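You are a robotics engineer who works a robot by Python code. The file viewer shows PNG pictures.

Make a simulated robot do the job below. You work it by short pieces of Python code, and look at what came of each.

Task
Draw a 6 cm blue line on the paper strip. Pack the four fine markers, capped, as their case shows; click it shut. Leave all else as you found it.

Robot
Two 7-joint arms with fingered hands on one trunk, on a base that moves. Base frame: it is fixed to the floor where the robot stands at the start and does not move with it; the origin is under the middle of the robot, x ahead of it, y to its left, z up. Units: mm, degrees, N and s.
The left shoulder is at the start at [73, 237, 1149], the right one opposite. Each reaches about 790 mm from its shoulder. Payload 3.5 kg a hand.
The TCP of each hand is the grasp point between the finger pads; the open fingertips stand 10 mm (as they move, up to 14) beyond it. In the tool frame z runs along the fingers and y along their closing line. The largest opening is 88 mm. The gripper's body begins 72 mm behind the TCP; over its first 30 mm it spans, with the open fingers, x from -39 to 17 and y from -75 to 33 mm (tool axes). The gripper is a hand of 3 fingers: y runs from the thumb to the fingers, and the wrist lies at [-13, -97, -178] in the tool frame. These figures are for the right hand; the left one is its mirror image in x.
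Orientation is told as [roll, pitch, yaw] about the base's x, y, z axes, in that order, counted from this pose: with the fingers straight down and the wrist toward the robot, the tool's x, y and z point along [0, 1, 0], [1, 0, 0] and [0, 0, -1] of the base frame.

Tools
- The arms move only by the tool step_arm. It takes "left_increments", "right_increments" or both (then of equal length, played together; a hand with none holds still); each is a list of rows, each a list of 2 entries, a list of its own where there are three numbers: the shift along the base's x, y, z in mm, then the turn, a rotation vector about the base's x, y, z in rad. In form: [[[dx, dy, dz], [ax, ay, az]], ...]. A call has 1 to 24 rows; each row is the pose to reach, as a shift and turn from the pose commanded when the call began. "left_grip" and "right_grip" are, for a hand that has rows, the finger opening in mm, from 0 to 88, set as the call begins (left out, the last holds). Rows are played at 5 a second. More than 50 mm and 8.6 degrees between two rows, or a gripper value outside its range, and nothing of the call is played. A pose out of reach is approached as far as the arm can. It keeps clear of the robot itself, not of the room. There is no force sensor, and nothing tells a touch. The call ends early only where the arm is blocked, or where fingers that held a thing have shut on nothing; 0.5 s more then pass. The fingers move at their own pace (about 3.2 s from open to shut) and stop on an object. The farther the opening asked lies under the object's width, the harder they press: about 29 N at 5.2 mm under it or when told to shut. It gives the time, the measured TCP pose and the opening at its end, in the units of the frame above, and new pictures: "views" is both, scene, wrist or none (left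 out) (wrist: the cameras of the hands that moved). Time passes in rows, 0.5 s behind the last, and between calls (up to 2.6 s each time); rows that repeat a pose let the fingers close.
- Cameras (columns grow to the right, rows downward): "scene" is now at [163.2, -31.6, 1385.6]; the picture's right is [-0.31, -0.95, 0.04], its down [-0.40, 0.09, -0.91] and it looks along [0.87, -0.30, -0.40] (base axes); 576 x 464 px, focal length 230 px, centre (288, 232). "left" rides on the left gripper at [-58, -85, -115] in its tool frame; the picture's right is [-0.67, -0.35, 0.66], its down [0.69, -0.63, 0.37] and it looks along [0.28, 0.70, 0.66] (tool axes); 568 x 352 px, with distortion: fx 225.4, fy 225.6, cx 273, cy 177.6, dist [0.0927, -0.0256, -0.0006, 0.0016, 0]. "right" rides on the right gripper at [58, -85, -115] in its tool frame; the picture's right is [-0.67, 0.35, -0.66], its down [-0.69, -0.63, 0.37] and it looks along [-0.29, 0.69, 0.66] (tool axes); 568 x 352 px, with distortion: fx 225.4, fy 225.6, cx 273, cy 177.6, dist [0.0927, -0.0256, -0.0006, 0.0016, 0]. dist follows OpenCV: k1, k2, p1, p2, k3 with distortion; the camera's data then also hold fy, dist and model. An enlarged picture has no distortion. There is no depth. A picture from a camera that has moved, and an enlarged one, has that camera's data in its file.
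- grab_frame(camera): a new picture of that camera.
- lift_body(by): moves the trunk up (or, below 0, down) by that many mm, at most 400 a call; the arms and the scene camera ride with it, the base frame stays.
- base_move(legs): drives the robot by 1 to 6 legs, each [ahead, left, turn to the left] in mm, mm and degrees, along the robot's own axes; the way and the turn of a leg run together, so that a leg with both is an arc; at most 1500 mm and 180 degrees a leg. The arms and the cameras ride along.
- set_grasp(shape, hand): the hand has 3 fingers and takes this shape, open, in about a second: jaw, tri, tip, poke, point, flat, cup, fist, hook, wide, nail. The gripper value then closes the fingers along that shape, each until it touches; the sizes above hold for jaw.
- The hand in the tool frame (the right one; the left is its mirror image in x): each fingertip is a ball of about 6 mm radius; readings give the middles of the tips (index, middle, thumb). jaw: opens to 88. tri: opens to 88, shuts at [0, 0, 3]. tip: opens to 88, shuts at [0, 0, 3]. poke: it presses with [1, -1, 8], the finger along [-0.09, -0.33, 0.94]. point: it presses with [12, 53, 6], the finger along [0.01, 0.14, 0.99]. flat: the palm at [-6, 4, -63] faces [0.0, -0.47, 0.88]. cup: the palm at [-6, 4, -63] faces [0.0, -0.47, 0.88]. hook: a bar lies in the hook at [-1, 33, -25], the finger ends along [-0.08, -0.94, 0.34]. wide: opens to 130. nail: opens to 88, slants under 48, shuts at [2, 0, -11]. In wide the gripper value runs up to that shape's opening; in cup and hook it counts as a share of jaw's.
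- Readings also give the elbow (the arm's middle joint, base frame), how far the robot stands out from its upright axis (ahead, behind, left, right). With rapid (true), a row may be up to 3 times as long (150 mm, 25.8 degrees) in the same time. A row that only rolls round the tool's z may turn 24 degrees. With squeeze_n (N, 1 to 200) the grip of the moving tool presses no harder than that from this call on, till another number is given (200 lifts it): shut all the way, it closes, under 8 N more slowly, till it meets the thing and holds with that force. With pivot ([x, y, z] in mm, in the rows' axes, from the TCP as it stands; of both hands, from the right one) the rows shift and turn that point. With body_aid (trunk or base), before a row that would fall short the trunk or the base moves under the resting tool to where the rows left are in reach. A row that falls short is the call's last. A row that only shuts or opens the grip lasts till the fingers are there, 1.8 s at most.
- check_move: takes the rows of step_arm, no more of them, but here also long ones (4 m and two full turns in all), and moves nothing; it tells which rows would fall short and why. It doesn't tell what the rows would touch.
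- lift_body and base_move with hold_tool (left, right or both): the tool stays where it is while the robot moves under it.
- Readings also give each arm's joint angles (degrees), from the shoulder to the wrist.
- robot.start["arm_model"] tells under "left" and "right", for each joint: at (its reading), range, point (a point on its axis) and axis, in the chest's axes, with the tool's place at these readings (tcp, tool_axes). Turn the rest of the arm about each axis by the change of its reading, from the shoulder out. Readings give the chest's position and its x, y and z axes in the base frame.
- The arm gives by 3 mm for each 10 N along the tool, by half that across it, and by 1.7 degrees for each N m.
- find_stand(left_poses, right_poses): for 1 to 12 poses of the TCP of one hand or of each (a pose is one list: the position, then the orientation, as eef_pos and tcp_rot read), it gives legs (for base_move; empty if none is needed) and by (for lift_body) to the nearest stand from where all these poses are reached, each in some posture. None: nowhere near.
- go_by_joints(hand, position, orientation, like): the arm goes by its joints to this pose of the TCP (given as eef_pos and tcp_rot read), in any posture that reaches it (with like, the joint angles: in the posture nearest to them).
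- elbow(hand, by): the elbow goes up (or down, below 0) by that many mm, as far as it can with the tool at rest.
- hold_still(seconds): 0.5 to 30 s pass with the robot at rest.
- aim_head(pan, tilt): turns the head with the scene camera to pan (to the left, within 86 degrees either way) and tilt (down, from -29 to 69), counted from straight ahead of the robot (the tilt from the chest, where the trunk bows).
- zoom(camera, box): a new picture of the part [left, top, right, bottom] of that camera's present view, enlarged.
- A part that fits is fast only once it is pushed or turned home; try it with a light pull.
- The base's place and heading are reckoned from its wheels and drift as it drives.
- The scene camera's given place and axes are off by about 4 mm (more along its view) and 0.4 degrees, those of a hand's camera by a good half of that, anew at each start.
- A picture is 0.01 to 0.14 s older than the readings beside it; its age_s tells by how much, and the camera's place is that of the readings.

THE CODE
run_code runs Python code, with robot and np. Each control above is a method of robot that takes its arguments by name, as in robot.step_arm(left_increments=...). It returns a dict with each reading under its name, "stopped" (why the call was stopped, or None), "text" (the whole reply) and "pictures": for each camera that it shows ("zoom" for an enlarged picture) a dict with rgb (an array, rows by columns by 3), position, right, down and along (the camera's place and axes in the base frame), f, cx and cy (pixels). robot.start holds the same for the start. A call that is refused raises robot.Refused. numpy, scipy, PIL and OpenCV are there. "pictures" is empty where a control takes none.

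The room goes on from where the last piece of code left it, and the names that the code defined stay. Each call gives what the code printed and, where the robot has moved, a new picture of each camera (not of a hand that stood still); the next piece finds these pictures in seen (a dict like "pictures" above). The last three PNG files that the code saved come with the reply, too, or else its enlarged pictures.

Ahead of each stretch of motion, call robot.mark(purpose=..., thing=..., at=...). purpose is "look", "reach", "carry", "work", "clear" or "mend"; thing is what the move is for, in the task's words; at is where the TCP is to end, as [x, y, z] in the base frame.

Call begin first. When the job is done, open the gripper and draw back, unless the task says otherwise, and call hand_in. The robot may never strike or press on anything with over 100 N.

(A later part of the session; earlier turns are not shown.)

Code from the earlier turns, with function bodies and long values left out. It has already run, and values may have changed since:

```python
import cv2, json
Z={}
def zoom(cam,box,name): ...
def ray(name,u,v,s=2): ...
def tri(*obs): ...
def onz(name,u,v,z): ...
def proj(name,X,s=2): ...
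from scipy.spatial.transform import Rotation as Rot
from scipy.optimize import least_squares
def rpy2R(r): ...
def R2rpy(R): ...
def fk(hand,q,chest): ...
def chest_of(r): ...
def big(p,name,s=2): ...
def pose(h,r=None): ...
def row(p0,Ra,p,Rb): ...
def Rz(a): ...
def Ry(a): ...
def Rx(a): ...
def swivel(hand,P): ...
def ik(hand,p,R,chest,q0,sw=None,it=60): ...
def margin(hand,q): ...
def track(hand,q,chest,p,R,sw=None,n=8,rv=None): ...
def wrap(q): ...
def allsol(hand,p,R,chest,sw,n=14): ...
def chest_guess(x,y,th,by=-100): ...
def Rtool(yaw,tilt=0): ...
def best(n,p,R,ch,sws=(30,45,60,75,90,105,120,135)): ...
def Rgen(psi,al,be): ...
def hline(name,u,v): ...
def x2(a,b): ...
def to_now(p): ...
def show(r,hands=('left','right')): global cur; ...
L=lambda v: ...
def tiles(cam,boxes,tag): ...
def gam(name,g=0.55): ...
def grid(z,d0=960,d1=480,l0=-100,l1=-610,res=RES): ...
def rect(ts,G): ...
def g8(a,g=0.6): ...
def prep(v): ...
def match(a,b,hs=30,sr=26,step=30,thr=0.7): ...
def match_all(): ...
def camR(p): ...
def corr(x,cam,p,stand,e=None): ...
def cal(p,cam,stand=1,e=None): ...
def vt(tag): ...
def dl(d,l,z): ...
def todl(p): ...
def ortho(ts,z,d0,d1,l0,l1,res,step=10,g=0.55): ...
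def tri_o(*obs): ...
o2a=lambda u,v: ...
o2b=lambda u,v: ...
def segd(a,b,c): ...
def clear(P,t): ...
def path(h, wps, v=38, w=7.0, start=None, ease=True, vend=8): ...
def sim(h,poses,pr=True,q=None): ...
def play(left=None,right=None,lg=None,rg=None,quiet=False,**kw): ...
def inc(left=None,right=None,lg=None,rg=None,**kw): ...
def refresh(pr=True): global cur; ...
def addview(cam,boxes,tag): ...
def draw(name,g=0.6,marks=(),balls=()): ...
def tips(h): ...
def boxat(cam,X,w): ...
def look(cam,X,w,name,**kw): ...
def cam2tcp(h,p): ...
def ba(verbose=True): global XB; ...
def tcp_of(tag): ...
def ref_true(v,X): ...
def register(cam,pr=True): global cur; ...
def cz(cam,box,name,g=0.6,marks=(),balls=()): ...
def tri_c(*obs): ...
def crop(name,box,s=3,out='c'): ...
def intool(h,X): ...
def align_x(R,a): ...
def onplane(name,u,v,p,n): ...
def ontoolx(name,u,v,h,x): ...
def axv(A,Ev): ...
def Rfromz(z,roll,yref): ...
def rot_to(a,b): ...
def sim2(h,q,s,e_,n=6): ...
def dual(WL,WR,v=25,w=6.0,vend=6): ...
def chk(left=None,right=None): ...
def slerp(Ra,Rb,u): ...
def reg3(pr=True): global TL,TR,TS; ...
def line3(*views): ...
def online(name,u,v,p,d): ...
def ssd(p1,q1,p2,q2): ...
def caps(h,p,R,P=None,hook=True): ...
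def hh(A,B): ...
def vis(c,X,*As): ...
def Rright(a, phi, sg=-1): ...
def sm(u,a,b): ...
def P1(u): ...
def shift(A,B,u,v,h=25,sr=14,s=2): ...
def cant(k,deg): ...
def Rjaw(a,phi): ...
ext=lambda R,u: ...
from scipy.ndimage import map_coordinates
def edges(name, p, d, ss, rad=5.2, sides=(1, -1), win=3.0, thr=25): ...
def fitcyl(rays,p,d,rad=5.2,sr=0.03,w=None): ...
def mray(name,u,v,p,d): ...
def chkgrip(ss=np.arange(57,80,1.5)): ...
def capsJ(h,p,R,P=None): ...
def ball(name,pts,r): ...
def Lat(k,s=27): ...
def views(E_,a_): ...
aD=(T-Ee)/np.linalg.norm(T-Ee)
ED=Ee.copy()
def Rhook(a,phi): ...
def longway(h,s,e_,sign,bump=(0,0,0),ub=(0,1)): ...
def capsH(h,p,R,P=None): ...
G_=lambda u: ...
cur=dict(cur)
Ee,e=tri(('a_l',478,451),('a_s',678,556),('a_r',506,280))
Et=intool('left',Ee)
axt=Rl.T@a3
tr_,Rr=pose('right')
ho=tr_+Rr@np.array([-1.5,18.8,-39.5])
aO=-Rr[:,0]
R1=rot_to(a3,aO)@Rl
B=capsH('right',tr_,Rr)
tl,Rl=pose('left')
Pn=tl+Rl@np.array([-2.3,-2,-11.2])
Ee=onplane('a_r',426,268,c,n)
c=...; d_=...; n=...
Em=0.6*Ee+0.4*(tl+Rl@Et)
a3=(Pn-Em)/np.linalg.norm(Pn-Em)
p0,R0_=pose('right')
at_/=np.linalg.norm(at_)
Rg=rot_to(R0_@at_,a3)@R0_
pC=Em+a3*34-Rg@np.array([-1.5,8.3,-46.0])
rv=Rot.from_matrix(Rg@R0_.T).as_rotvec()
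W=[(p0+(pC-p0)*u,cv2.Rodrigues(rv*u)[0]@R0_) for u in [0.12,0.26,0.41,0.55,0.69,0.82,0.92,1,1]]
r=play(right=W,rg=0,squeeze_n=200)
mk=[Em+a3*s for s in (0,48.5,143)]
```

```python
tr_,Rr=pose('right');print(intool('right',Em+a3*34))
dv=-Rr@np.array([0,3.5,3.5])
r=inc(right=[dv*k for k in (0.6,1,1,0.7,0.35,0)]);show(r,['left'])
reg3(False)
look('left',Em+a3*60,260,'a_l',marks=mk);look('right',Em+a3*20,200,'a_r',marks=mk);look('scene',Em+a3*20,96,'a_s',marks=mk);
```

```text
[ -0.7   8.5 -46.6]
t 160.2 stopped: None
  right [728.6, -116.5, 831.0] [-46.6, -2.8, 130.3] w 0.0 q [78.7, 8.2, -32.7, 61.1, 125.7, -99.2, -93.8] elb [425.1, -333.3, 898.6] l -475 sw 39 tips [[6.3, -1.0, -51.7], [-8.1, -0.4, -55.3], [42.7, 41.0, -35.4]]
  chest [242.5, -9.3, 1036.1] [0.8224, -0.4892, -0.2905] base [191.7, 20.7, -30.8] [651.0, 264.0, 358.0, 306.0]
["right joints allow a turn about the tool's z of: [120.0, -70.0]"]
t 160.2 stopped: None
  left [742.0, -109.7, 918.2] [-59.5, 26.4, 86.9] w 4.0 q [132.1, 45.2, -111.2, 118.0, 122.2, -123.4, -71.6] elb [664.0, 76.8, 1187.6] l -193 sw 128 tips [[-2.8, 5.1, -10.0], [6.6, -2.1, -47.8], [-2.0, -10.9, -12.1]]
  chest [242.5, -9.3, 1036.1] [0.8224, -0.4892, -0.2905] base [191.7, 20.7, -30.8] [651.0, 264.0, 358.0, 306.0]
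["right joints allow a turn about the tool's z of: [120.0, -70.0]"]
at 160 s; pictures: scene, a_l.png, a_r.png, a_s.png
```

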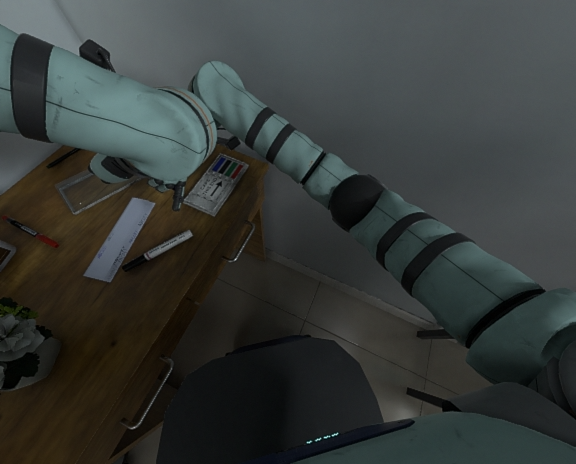

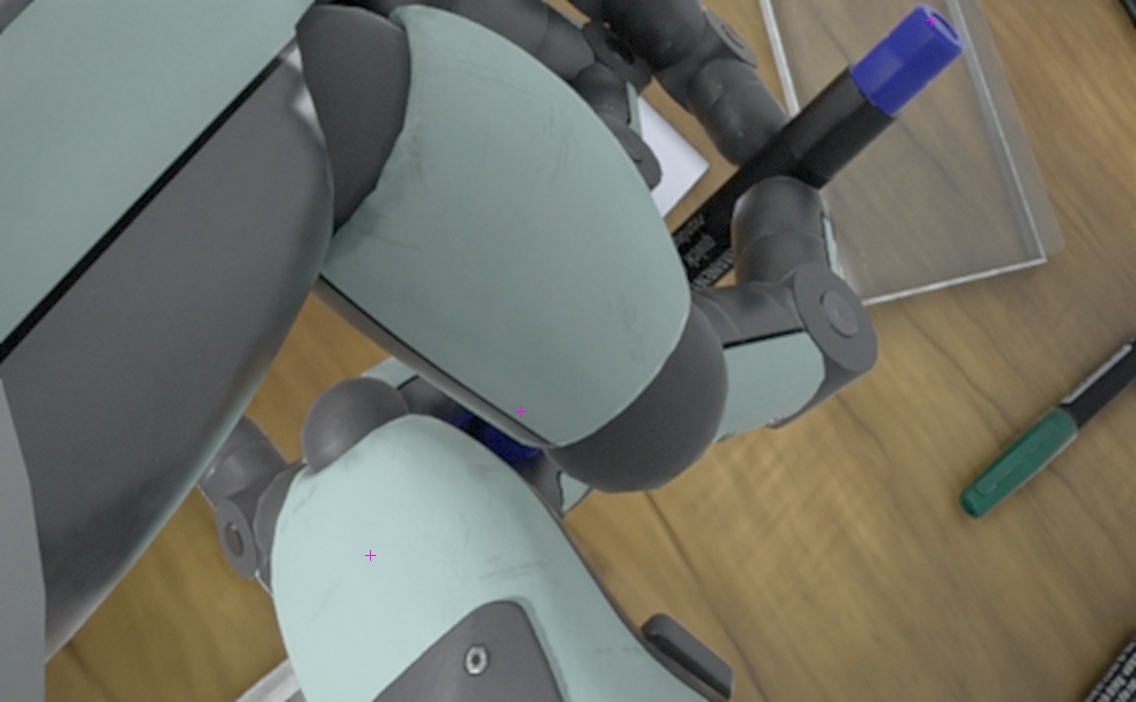

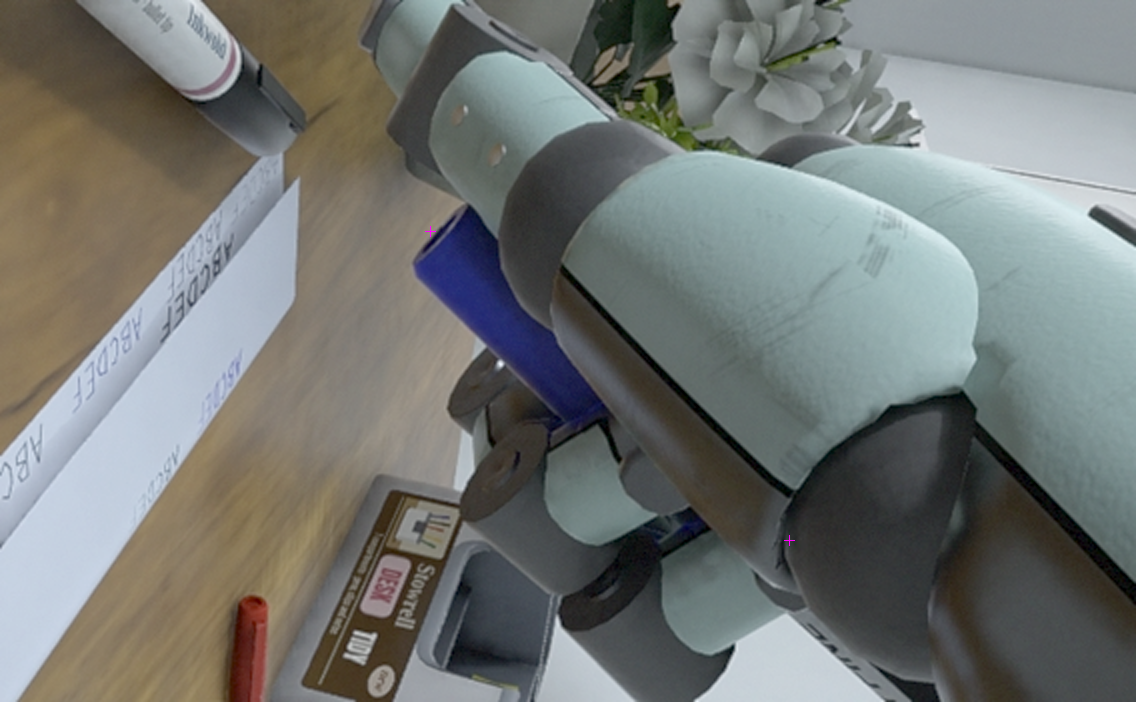

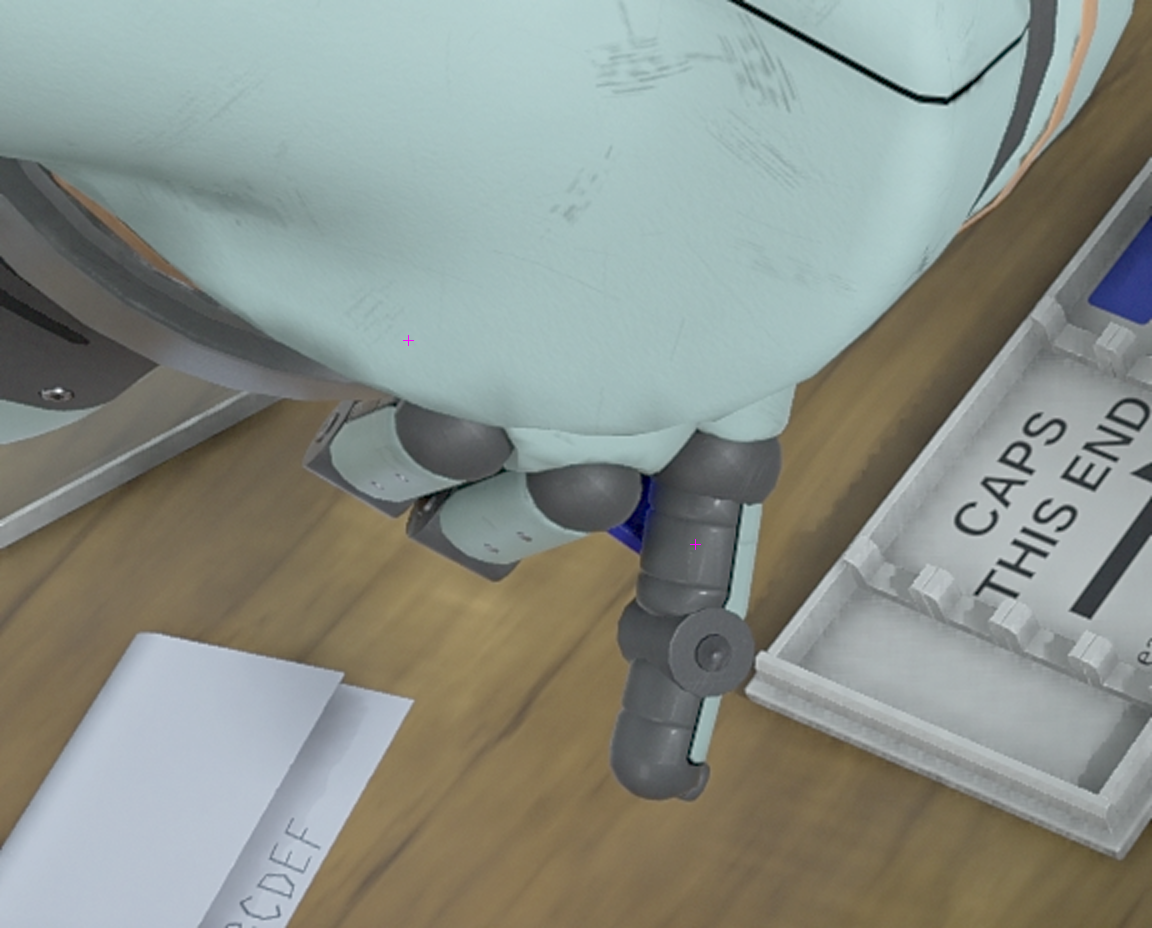

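```python
tl,Rl=pose('left');tr_,Rr=pose('right')
Em=tr_+Rr@np.array([32.3,7.5,-41.5]);Pn=tl+Rl@np.array([-2.3,-2.5,-10]);a3=(Pn-Em)/np.linalg.norm(Pn-Em)
R1=rot_to(-Rl[:,0],a3)@Rl;SG=102
p1=Em+a3*(SG+3)-R1@np.array([0,0,15])
robot.mark(purpose='mend',thing='blue marker',at=L(p1))
W=[(tl,Rl),(tl,Rl)]+path('left',[(p1,R1)],v=10,w=3,vend=5)
r=play(left=W,lg=40,squeeze_n=200);show(r,['right'])
assert r['stopped'] is None
r=robot.set_grasp(shape='jaw',hand='left');show(r)
reg3();mk=[Em+a3*s for s in (0,48.5,SG,143)]
look('left',Em+a3*90,240,'a_l',marks=mk);look('right',Em+a3*40,220,'a_r',marks=mk);look('scene',Em+a3*60,160,'a_s',marks=mk);
```

```text
t 162.9 stopped: None
  left [719.4, -105.8, 928.0] [-63.8, 24.5, 86.4] w 40.7 q [137.1, 40.3, -114.8, 120.2, 127.3, -124.6, -64.6] elb [646.6, 51.7, 1207.4] l -209 sw 133 tips [[-0.6, 26.6, -11.6], [6.8, -2.8, -39.8], [0.0, -26.1, -11.7]]
  chest [242.3, -9.5, 1036.1] [0.8225, -0.4891, -0.2904] base [191.7, 20.7, -30.8] [650.0, 264.0, 333.0, 306.0]
["left joints allow a turn about the tool's z of: [100.0, -130.0]"]
t 162.9 stopped: None
  right [728.1, -117.1, 830.6] [-47.0, -2.8, 130.3] w 0.0 q [78.7, 8.2, -32.7, 61.2, 125.7, -99.2, -93.9] elb [428.2, -336.5, 903.0] l -479 sw 39 tips [[6.4, -1.8, -54.8], [-8.5, -1.4, -56.5], [42.7, 41.0, -35.4]]
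  chest [242.3, -9.5, 1036.1] [0.8225, -0.4891, -0.2904] base [191.7, 20.7, -30.8] [650.0, 264.0, 333.0, 306.0]
["left joints allow a turn about the tool's z of: [100.0, -130.0]"]
t 163.8 stopped: None
  left [719.8, -105.7, 927.7] [-63.7, 24.4, 86.4] w 82.1 q [137.1, 40.4, -114.8, 120.1, 127.3, -124.6, -64.7] elb [646.6, 51.7, 1207.4] l -209 sw 133 tips [[-4.5, 46.9, 3.3], [9.3, 43.4, 4.0], [-0.6, -48.9, 2.4]]
  right [728.2, -117.1, 830.5] [-47.0, -2.8, 130.3] w 0.0 q [78.7, 8.2, -32.7, 61.2, 125.7, -99.2, -93.9] elb [428.2, -336.5, 903.0] l -479 sw 39 tips [[6.4, -1.8, -54.8], [-8.5, -1.4, -56.5], [42.7, 41.0, -35.4]]
  chest [242.5, -9.3, 1036.1] [0.8224, -0.4892, -0.2905] base [191.7, 20.7, -30.8] [651.0, 264.0, 333.0, 306.0]
left reg n 710 e [ 0.36  1.55  0.29  0.05  0.05 -0.01] res 0.07
  tcp [ 720.1 -103.5  927.8] dl [ 619.8 -380.9  927.8] [-63.5  24.5  86.4]
right reg n 746 e [-0.68  0.36 -0.78  0.    0.01 -0.03] res 0.05
  tcp [ 727.5 -115.5  831.4] dl [ 621.8 -394.9  831.4] [-46.9  -2.8 130.2]
scene reg n 928 e [-0.41  0.48  0.13 -0.01 -0.01 -0.02] res 0.04
at 164 s; pictures: scene, left, a_l.png, a_r.png, a_s.png
```

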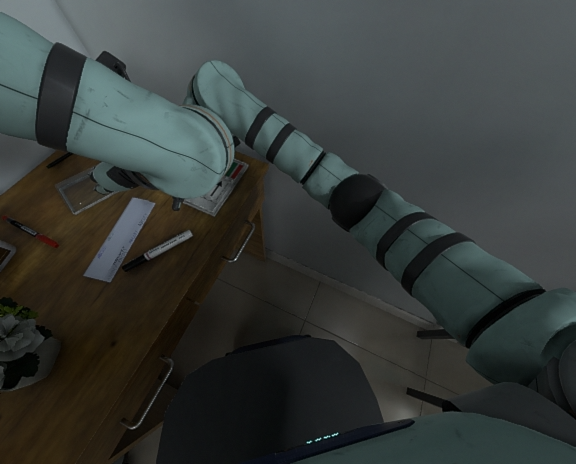

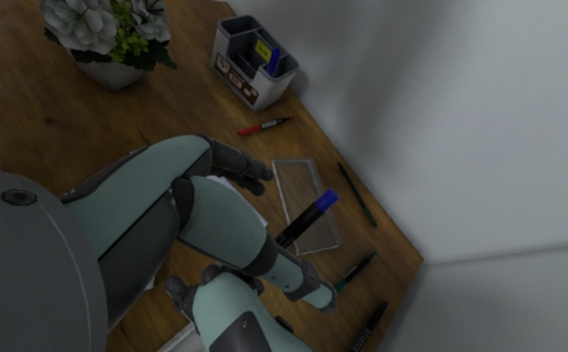

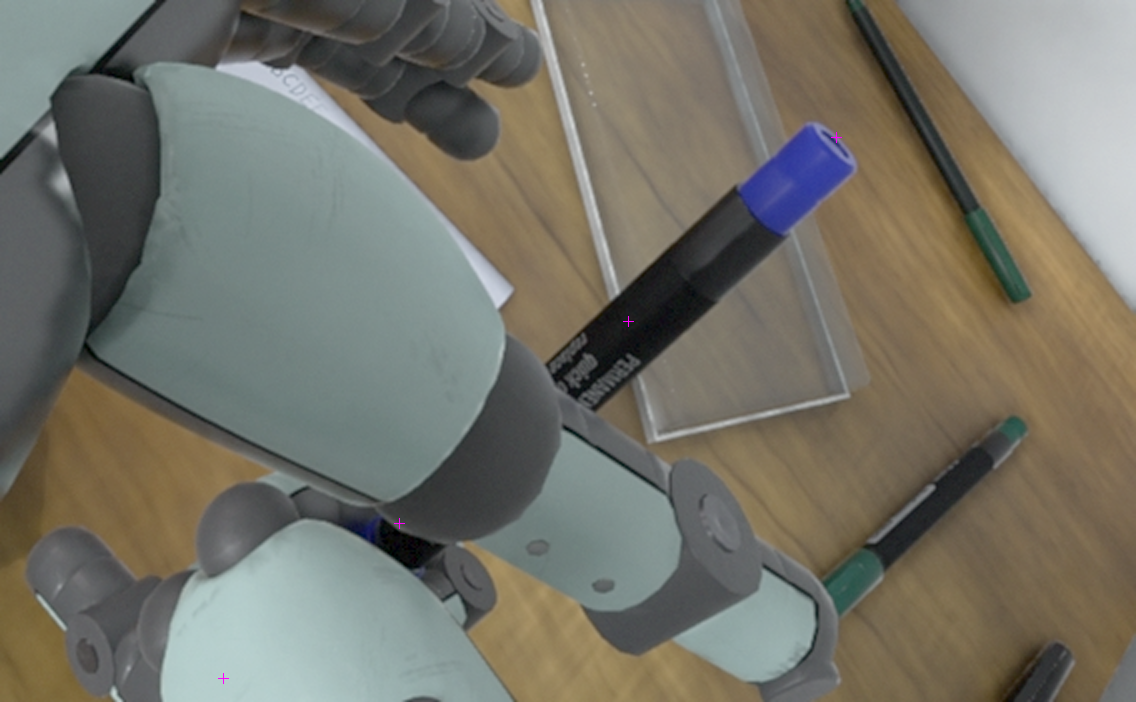

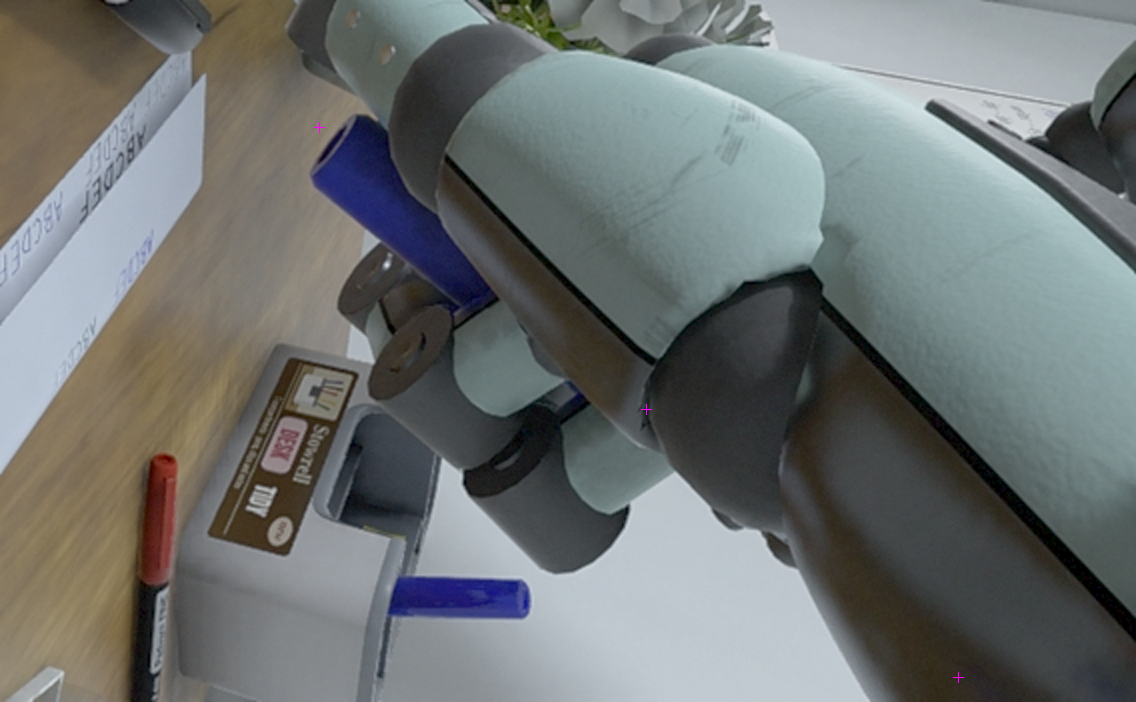

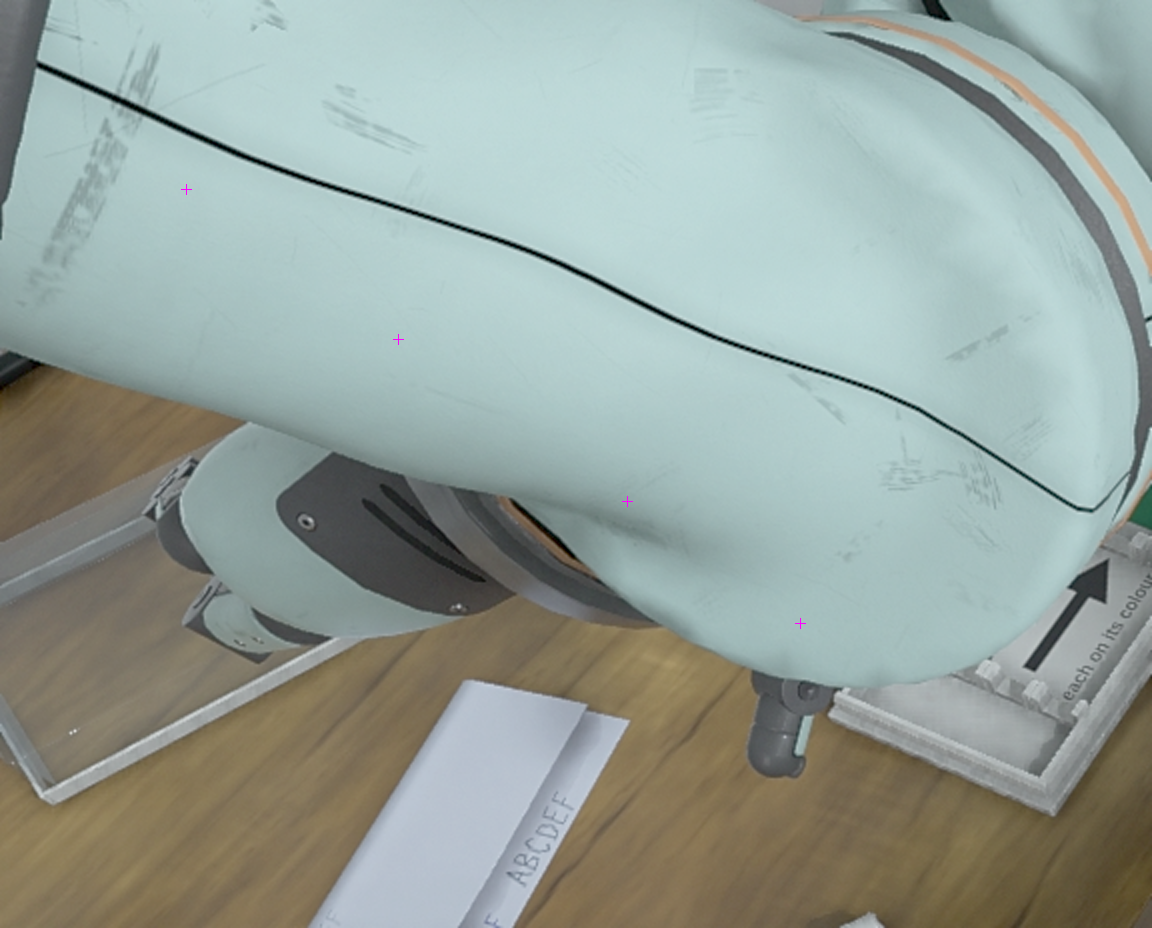

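```python
def fitm(RY,pts,E0,a0,rad=4.985):
    # pts: (name,u,v,s,sigma)
    b1=np.cross(a0,[0,0,1.]);b1/=np.linalg.norm(b1);b2=np.cross(a0,b1)
    C=np.array([r[0] for r in RY]);D=np.array([r[1] for r in RY]);S=np.array([r[2] for r in RY]);PR=[(*ray(*p[:3]),p[3],p[4]) for p in pts]
    def mk_(x):
        d=a0+b1*x[3]/100+b2*x[4]/100;return E0+x[:3],d/np.linalg.norm(d)
    def f(x):
        e,d=mk_(x);n=np.cross(d,D);n/=np.linalg.norm(n,axis=1)[:,None];o=[(((C-e)*n).sum(1)*S-rad)/0.08]
        for c,v,s,sg in PR:
            w=e+d*s-c;o.append((w-v*(w@v))/sg)
        return np.concatenate(o)
    o=least_squares(f,np.zeros(5),loss='soft_l1');print('res',np.median(np.abs(o.fun[:len(RY)])).round(2),[round(np.linalg.norm(o.fun[len(RY)+3*i:][:3])*p[4],2) for i,p in enumerate(pts)]);return mk_(o.x)
look('left',Em+a3*112,96,'c_l1');RY1=edges('c_l1',Em,a3,np.arange(90,117,1.),rad=5,win=2.2,thr=12)
E3,a3=fitm(RY1,[('a_r',334,146,0,0.5),('a_l',834,146,143,0.7)],Em,a3)
print(intool('left',E3+a3*SG),pose('left')[1].T@a3*100,intool('right',E3),intool('right',E3+a3*32),pose('right')[1].T@a3*100)
print([ ((online('a_l',*uv,E3,a3)-E3)@a3).round(1) for uv in ((762,211),(693,275),(395,547))])
```

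```text
res 0.24 [np.float64(0.35), np.float64(0.7)]
[ 2.8 -6.   7.8] [-99.7  -2.5  -7. ] [ 31.4   4.9 -43. ] [  0.1   6.1 -49.3] [-98.    3.8 -19.7]
[np.float64(129.3), np.float64(115.8), np.float64(46.8)]
at 164 s; pictures: c_l1.png
```

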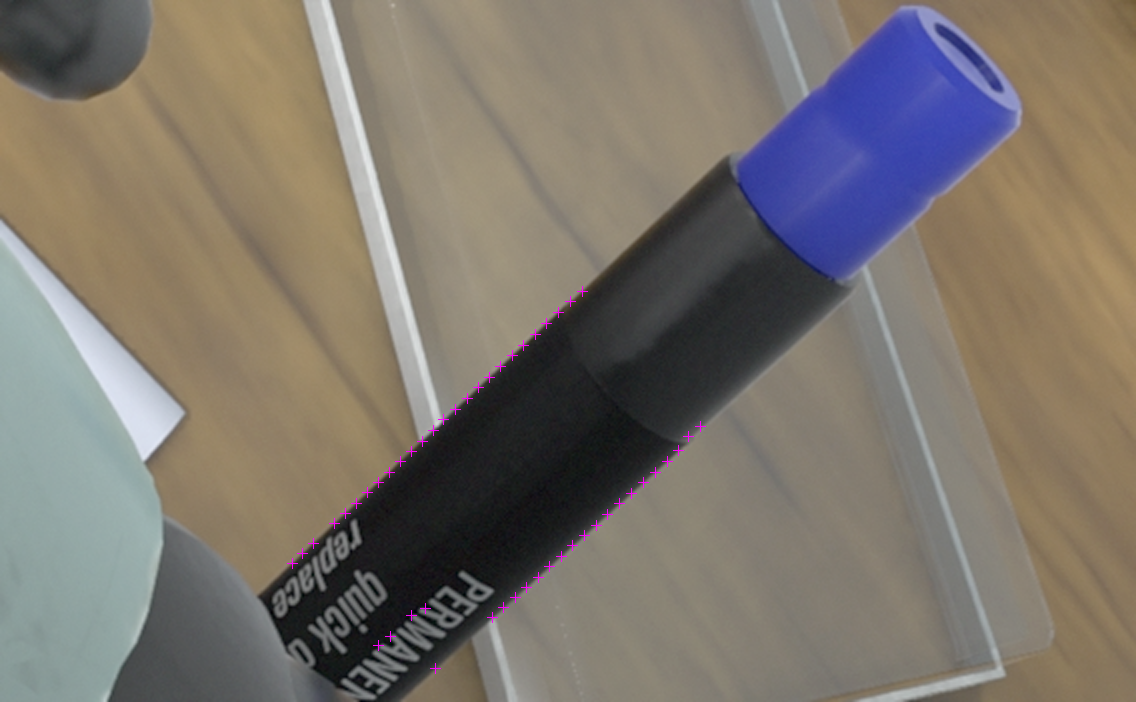

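```python
def edges2(name,p,d,ss,rad=5.1,win=2.0,gam=2.2,sides=(1,-1),dr=True):
    P=Z[name];im=((np.asarray(P['rgb']).astype(float)/255)**gam)@np.array([0.3,0.59,0.11]);c=np.array(P['position']);out=[];uv=[]
    for s in ss:
        X=p+d*s;n=np.cross(d,X-c);n/=np.linalg.norm(n)
        for sg in sides:
            t=np.linspace(rad-win,rad+win,101);V=[]
            for ds in (-0.4,0,0.4):
                U=proj(P,X+d*ds+sg*t[:,None]*n)/2-0.5
                if U.min()<1 or U[:,0].max()>im.shape[1]-2 or U[:,1].max()>im.shape[0]-2:break
                V.append(map_coordinates(im,[U[:,1],U[:,0]],order=1))
            if len(V)<3:continue
            v=np.mean(V,0);g=np.convolve(np.gradient(v),np.ones(7)/7,'same');k=20+g[20:-20].argmax()
            lo=v[k-19:k-11].mean();hi=v[k+11:k+20].mean()
            if hi<lo*1.6**gam or v[k-19:k-11].std()>0.08*(hi-lo):continue
            j=k-10+np.argmax(v[k-10:k+11]>(lo+hi)/2)
            f=((lo+hi)/2-v[j-1])/(v[j]-v[j-1]+1e-12);tt=t[j-1]+f*(t[j]-t[j-1]);e=X+sg*tt*n-c
            out.append((c,e/np.linalg.norm(e),sg,tt,s));uv.append(X+sg*tt*n)
    if dr:draw(name,0.6,uv)
    return out
def width(RY):
    a={r[4]:r[3] for r in RY if r[2]==1};b={r[4]:r[3] for r in RY if r[2]==-1};w=[(a[s]+b[s])/2 for s in a if s in b];return np.round([len(w),np.median(w),np.std(w)],3).tolist() if w else None
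for gam in (1,2.2):
    print(gam,'desk L',width(edges2('b_l',ED,aD,np.arange(52,116,1.),gam=gam,dr=False)),'desk R',width(edges2('b_r',ED,aD,np.arange(52,116,1.),gam=gam,dr=False)),'now',width(edges2('c_l1',E3,a3,np.arange(92,116,1.),gam=gam,dr=False)))
RY1=edges2('c_l1',E3,a3,np.arange(92,116,1.))
for rad in (5.0,5.1,5.2):
    E4,a4=fitm(RY1,[('a_r',334,146,0,0.5),('a_l',834,146,143.2,0.7),('a_l',395,547,48.2,1)],Em,a3,rad)
    print(rad,intool('left',E4+a4*SG),intool('right',E4),intool('right',E4+a4*33),pose('right')[1].T@a4*100)
```

```text
1 desk L [16.0, 5.119, 0.293] desk R [9.0, 4.759, 0.061] now [18.0, 4.997, 0.007]
2.2 desk L [29.0, 5.083, 0.281] desk R [8.0, 4.831, 0.197] now [18.0, 5.044, 0.011]
res 0.04 [np.float64(0.39), np.float64(0.52), np.float64(0.64)]
5.0 [ 2.9 -6.6  6.9] [ 31.5   4.8 -43.2] [ -0.7   6.2 -49.9] [-97.8   4.3 -20.5]
res 0.05 [np.float64(0.81), np.float64(0.87), np.float64(1.15)]
5.1 [ 3.2 -5.2  9.2] [ 31.9   4.7 -43.1] [ -0.5   5.9 -49. ] [-98.3   3.5 -18.1]
res 0.08 [np.float64(1.34), np.float64(1.07), np.float64(1.62)]
5.2 [ 3.6 -3.7 11.5] [ 32.4   4.7 -42.9] [ -0.2   5.6 -48. ] [-98.7   2.7 -15.7]
at 164 s; pictures: c_l1.png
```

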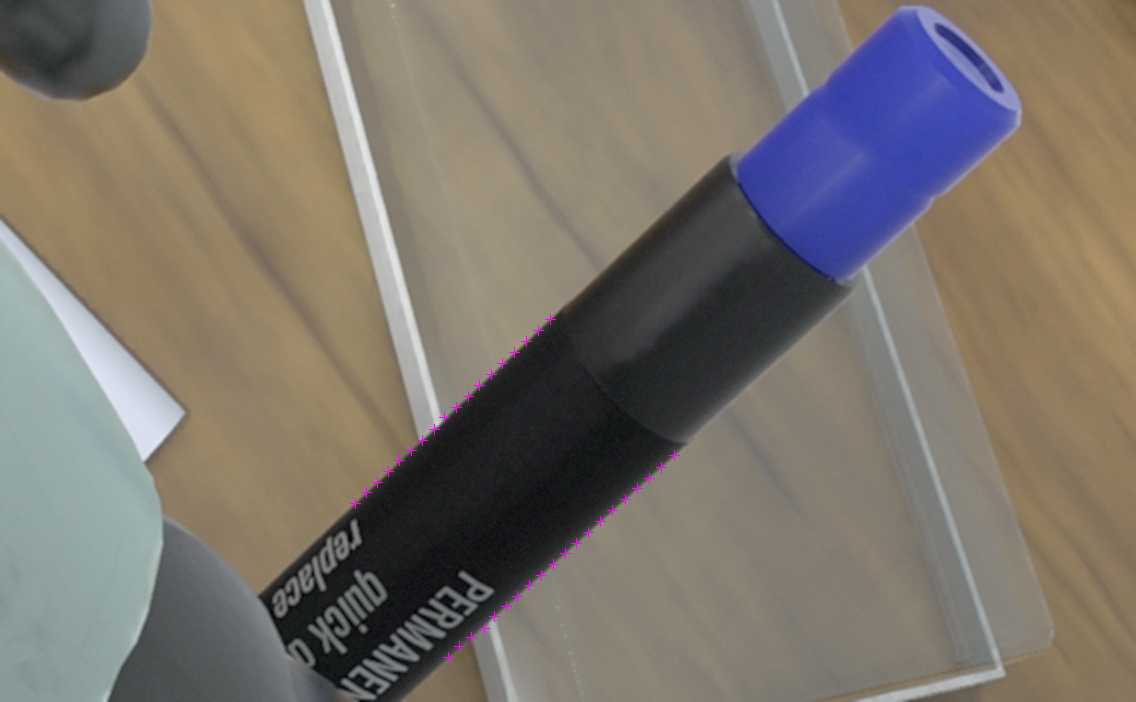

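```python
E3,a3=fitm(RY1,[('a_r',334,146,0,0.5),('a_l',834,146,143.2,0.7),('a_l',395,547,48.2,1)],Em,a3,5.07)
Z['v1_l']=Z['a_l'];Z['v1_r']=Z['a_r']
ch=chest_of(cur);tr_,Rr=pose('right');B=caps('right',tr_,Rr,fk('right',cur['right_joint angles'],ch)[2])
SG=101;RJ=Rjaw(-a3,-9);pJ=E3+a3*SG-RJ@np.array([0,-0.6,2.0])
W=path('left',[(pJ,RJ)],v=8,w=1.9,vend=2.5);sim('left',W)
print(np.degrees(Rot.from_matrix(RJ@pose('left')[1].T).magnitude()),hh(capsJ('left',*W[-1]),B),'left +y in right',Rr.T@RJ[:,1])
robot.mark(purpose='mend',thing='blue marker',at=L(pJ))
r=play(left=W,lg=22)
reg3()
look('left',E3+a3*112,96,'c_l2');RY2=edges2('c_l2',E3,a3,np.arange(98,116,.7))
bb=[(t,6) for t in tips('left')];mk=[E3+a3*s for s in (0,48.2,SG,143.2)]
look('left',E3+a3*90,240,'a_l',balls=bb,marks=mk);look('right',E3+a3*40,220,'a_r',balls=bb,marks=mk)
print(intool('left',E3+a3*SG),pose('left')[1].T@a3*100,width(RY2))
pp,dd=fitcyl(RY1+RY2,E3+a3*SG,a3,rad=5.07,sr=3);print(intool('left',pp),pose('left')[1].T@dd*100)
```

```text
res 0.04 [np.float64(0.67), np.float64(0.79), np.float64(1.0)]
sim 11 rows; end q [ 134.   42. -117.  128.  109. -126.  -57.] sw 132.0 min margin/obst/sw/wall [ 16. 133. 132. 211.]
15.411711934568322 (np.float64(26.28064125839427), 'th', 'palm') left +y in right [-0.2  0.4  0.9]
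t 166.5 stopped: None
  left [724.8, -112.8, 922.8] [-74.9, 28.2, 70.1] w 22.6 q [134.8, 41.1, -117.6, 128.6, 109.9, -125.9, -56.8] elb [655.9, 56.4, 1195.3] l -209 sw 133 tips [[-5.5, 16.6, 3.1], [9.2, 16.8, 3.6], [-0.2, -18.4, 1.6]]
  chest [242.5, -9.2, 1036.1] [0.8224, -0.4892, -0.2905] base [191.7, 20.7, -30.8] [651.0, 264.0, 343.0, 306.0]
["left joints allow a turn about the tool's z of: [60.0, -310.0]"]
left reg n 563 e [ 0.12  1.07  1.35 -0.06  0.4  -0.06] res 0.08
  tcp [ 723.3 -111.5  923.5] dl [ 619.5 -389.5  923.5] [-74.5  28.4  70.1]
right reg n 746 e [-0.72  0.45 -0.7  -0.01  0.01 -0.03] res 0.05
  tcp [ 727.6 -115.3  831.4] dl [ 621.9 -394.7  831.4] [-46.9  -2.8 130.2]
scene reg n 822 e [-0.38  0.53  0.33 -0.02 -0.   -0.02] res 0.04
[-0.5  0.3  2.1] [-100.     0.1    0.2] [23.0, 5.056, 0.014]
n 87 rad 5.101 res 0.011000000000000001
[-0.5  1.1  2.9] [-100.     0.7    0.7]
at 166 s; pictures: scene, left, c_l2.png, a_l.png, a_r.png
```

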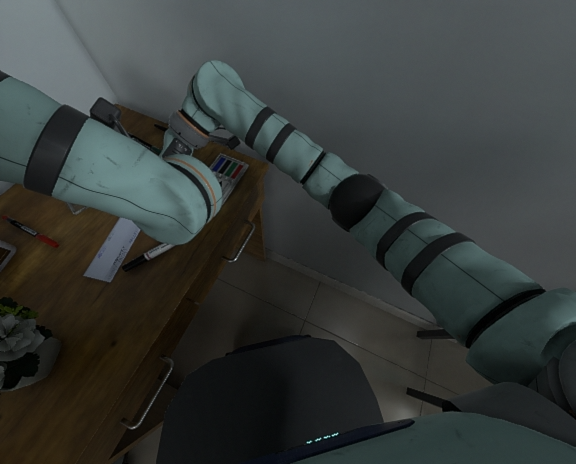

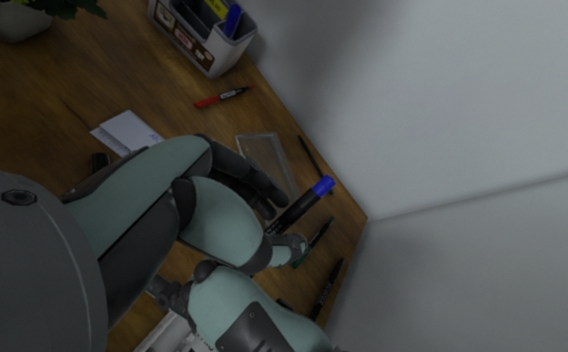

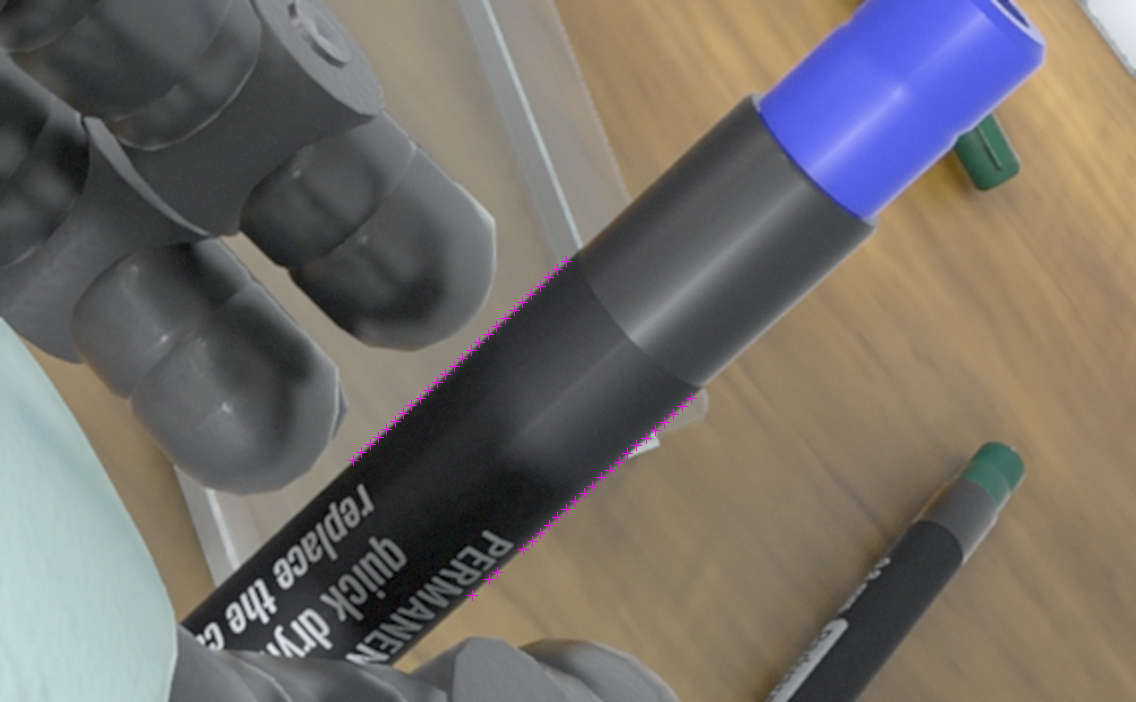

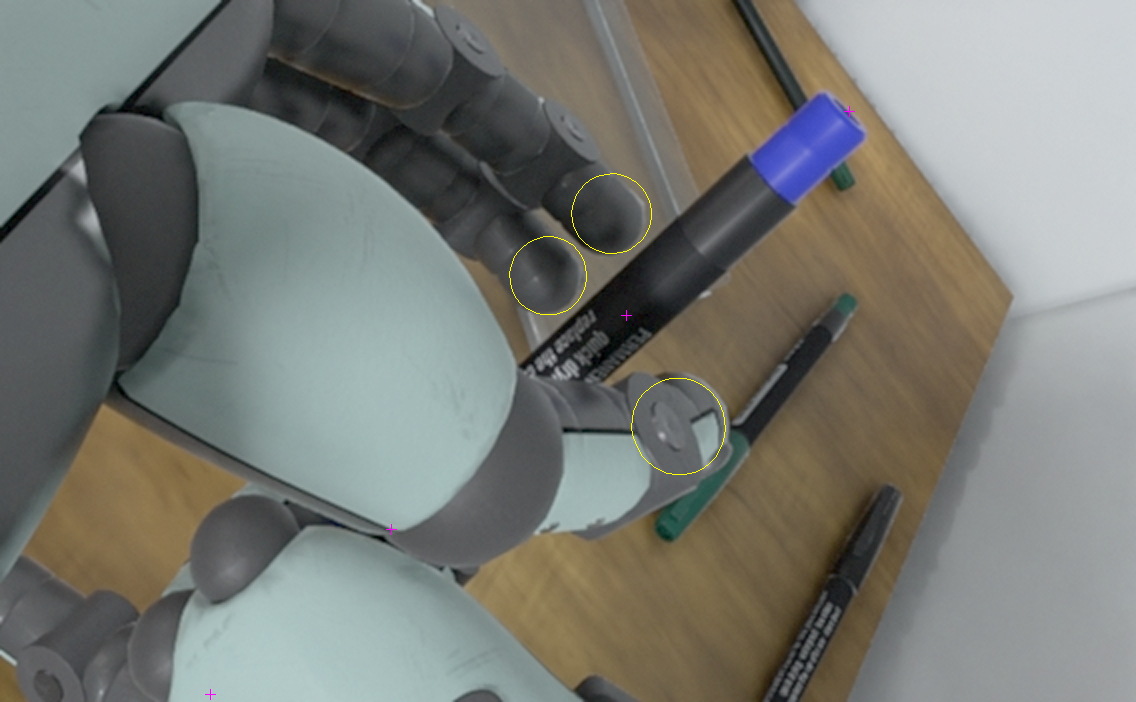

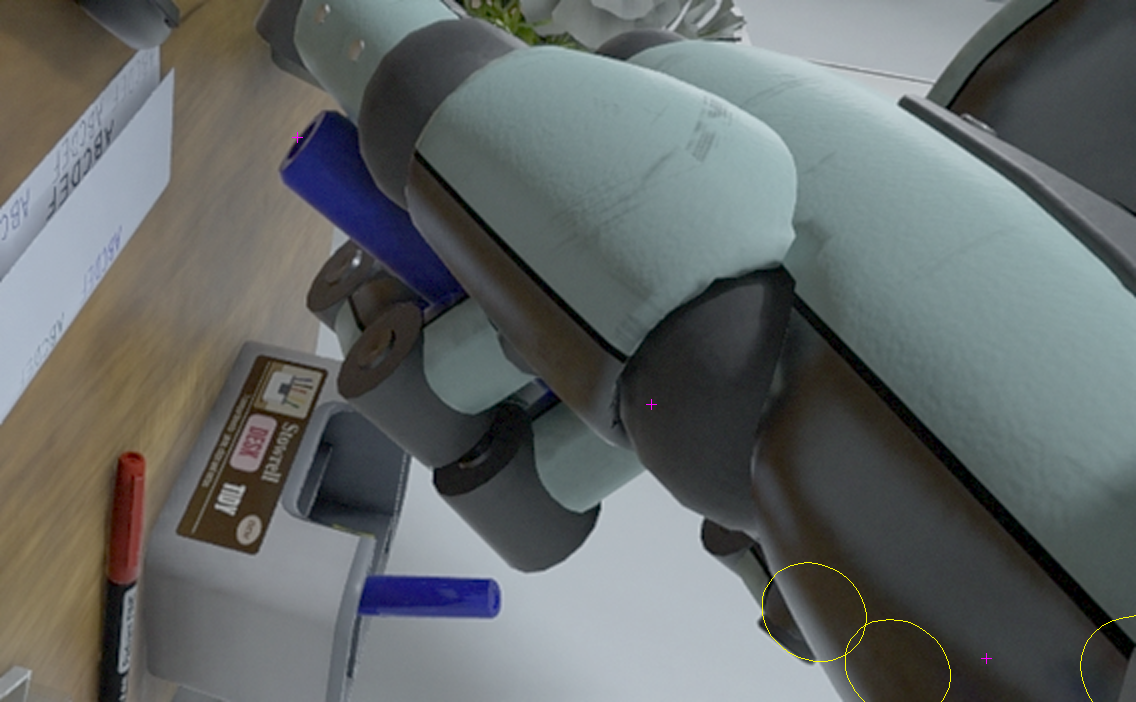

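```python
tl,Rl=pose('left');dv=Rl@np.array([0,1.2,0.2])
bl=boxat('left',E3+a3*112,96);bl2=boxat('left',E3+a3*90,240);br=boxat('right',E3+a3*40,220)
r=inc(left=[dv]*4,lg=0,squeeze_n=20);show(r,['right'])
def chkgrip():
    global gp,gd
    reg3(False);cz('left',bl,'c_l2');t,R=pose('left')
    RY=edges2('c_l2',t+R@gp,R@gd,np.arange(4,17,.6),win=2.5);pp,dd=fitcyl(RY,t+R@gp,R@gd,rad=5.06)
    m=intool('left',pp);dt=R.T@dd;c=intool('left',Z['c_l2']['position']);ft=np.array(cur['left_fingertips']);yy=(ft[:2,1].mean()+ft[2,1])/2
    n=np.cross(dt,m-c);zf=lambda x,y:c[2]-(n[0]*(x-c[0])+n[1]*(y-c[1]))/n[2]
    print('marker',m+dt*10,'tips y',round(yy,2),'z at that y',round(zf(0,yy),2),'z at y=-0.7',round(zf(0,-0.7),2),'slope',round((zf(-10,-0.7)-zf(0,-0.7))*10,1),'tips z',round((ft[:2,2].mean()+ft[2,2])/2,2))
    cz('left',bl2,'a_l',balls=[(x,6) for x in tips('left')]);cz('right',br,'a_r')
gp=np.array([0,-0.7,2.3]);gd=np.array([-1.,0,0]);chkgrip()
```

```text
t 167.7 stopped: None
  left [724.6, -112.9, 923.2] [-74.9, 28.2, 70.2] w 6.4 q [134.7, 41.2, -117.7, 128.5, 109.7, -125.8, -56.8] elb [656.2, 57.8, 1194.8] l -208 sw 133 tips [[-5.1, 6.3, 4.0], [9.0, 7.4, 3.3], [0.2, -10.8, 2.2]]
  chest [242.5, -9.3, 1036.1] [0.8224, -0.4892, -0.2905] base [191.7, 20.7, -30.8] [651.0, 264.0, 344.0, 306.0]
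["left joints allow a turn about the tool's z of: [60.0, -310.0]"]
t 167.7 stopped: None
  right [728.2, -117.1, 830.5] [-46.8, -2.7, 130.2] w 0.0 q [78.7, 8.2, -32.6, 61.2, 125.8, -99.2, -93.9] elb [428.2, -336.5, 903.0] l -479 sw 39 tips [[6.4, -1.8, -54.8], [-8.5, -1.4, -56.5], [42.7, 41.0, -35.4]]
  chest [242.5, -9.3, 1036.1] [0.8224, -0.4892, -0.2905] base [191.7, 20.7, -30.8] [651.0, 264.0, 344.0, 306.0]
["left joints allow a turn about the tool's z of: [60.0, -310.0]"]
n 31 rad 5.059 res 0.047
marker [ -1.2 -58.4 -85.2] tips y -1.98 z at that y 1.36 z at y=-0.7 3.32 slope 17.7 tips z 2.92
at 168 s; pictures: scene, left, c_l2.png, a_l.png, a_r.png
```

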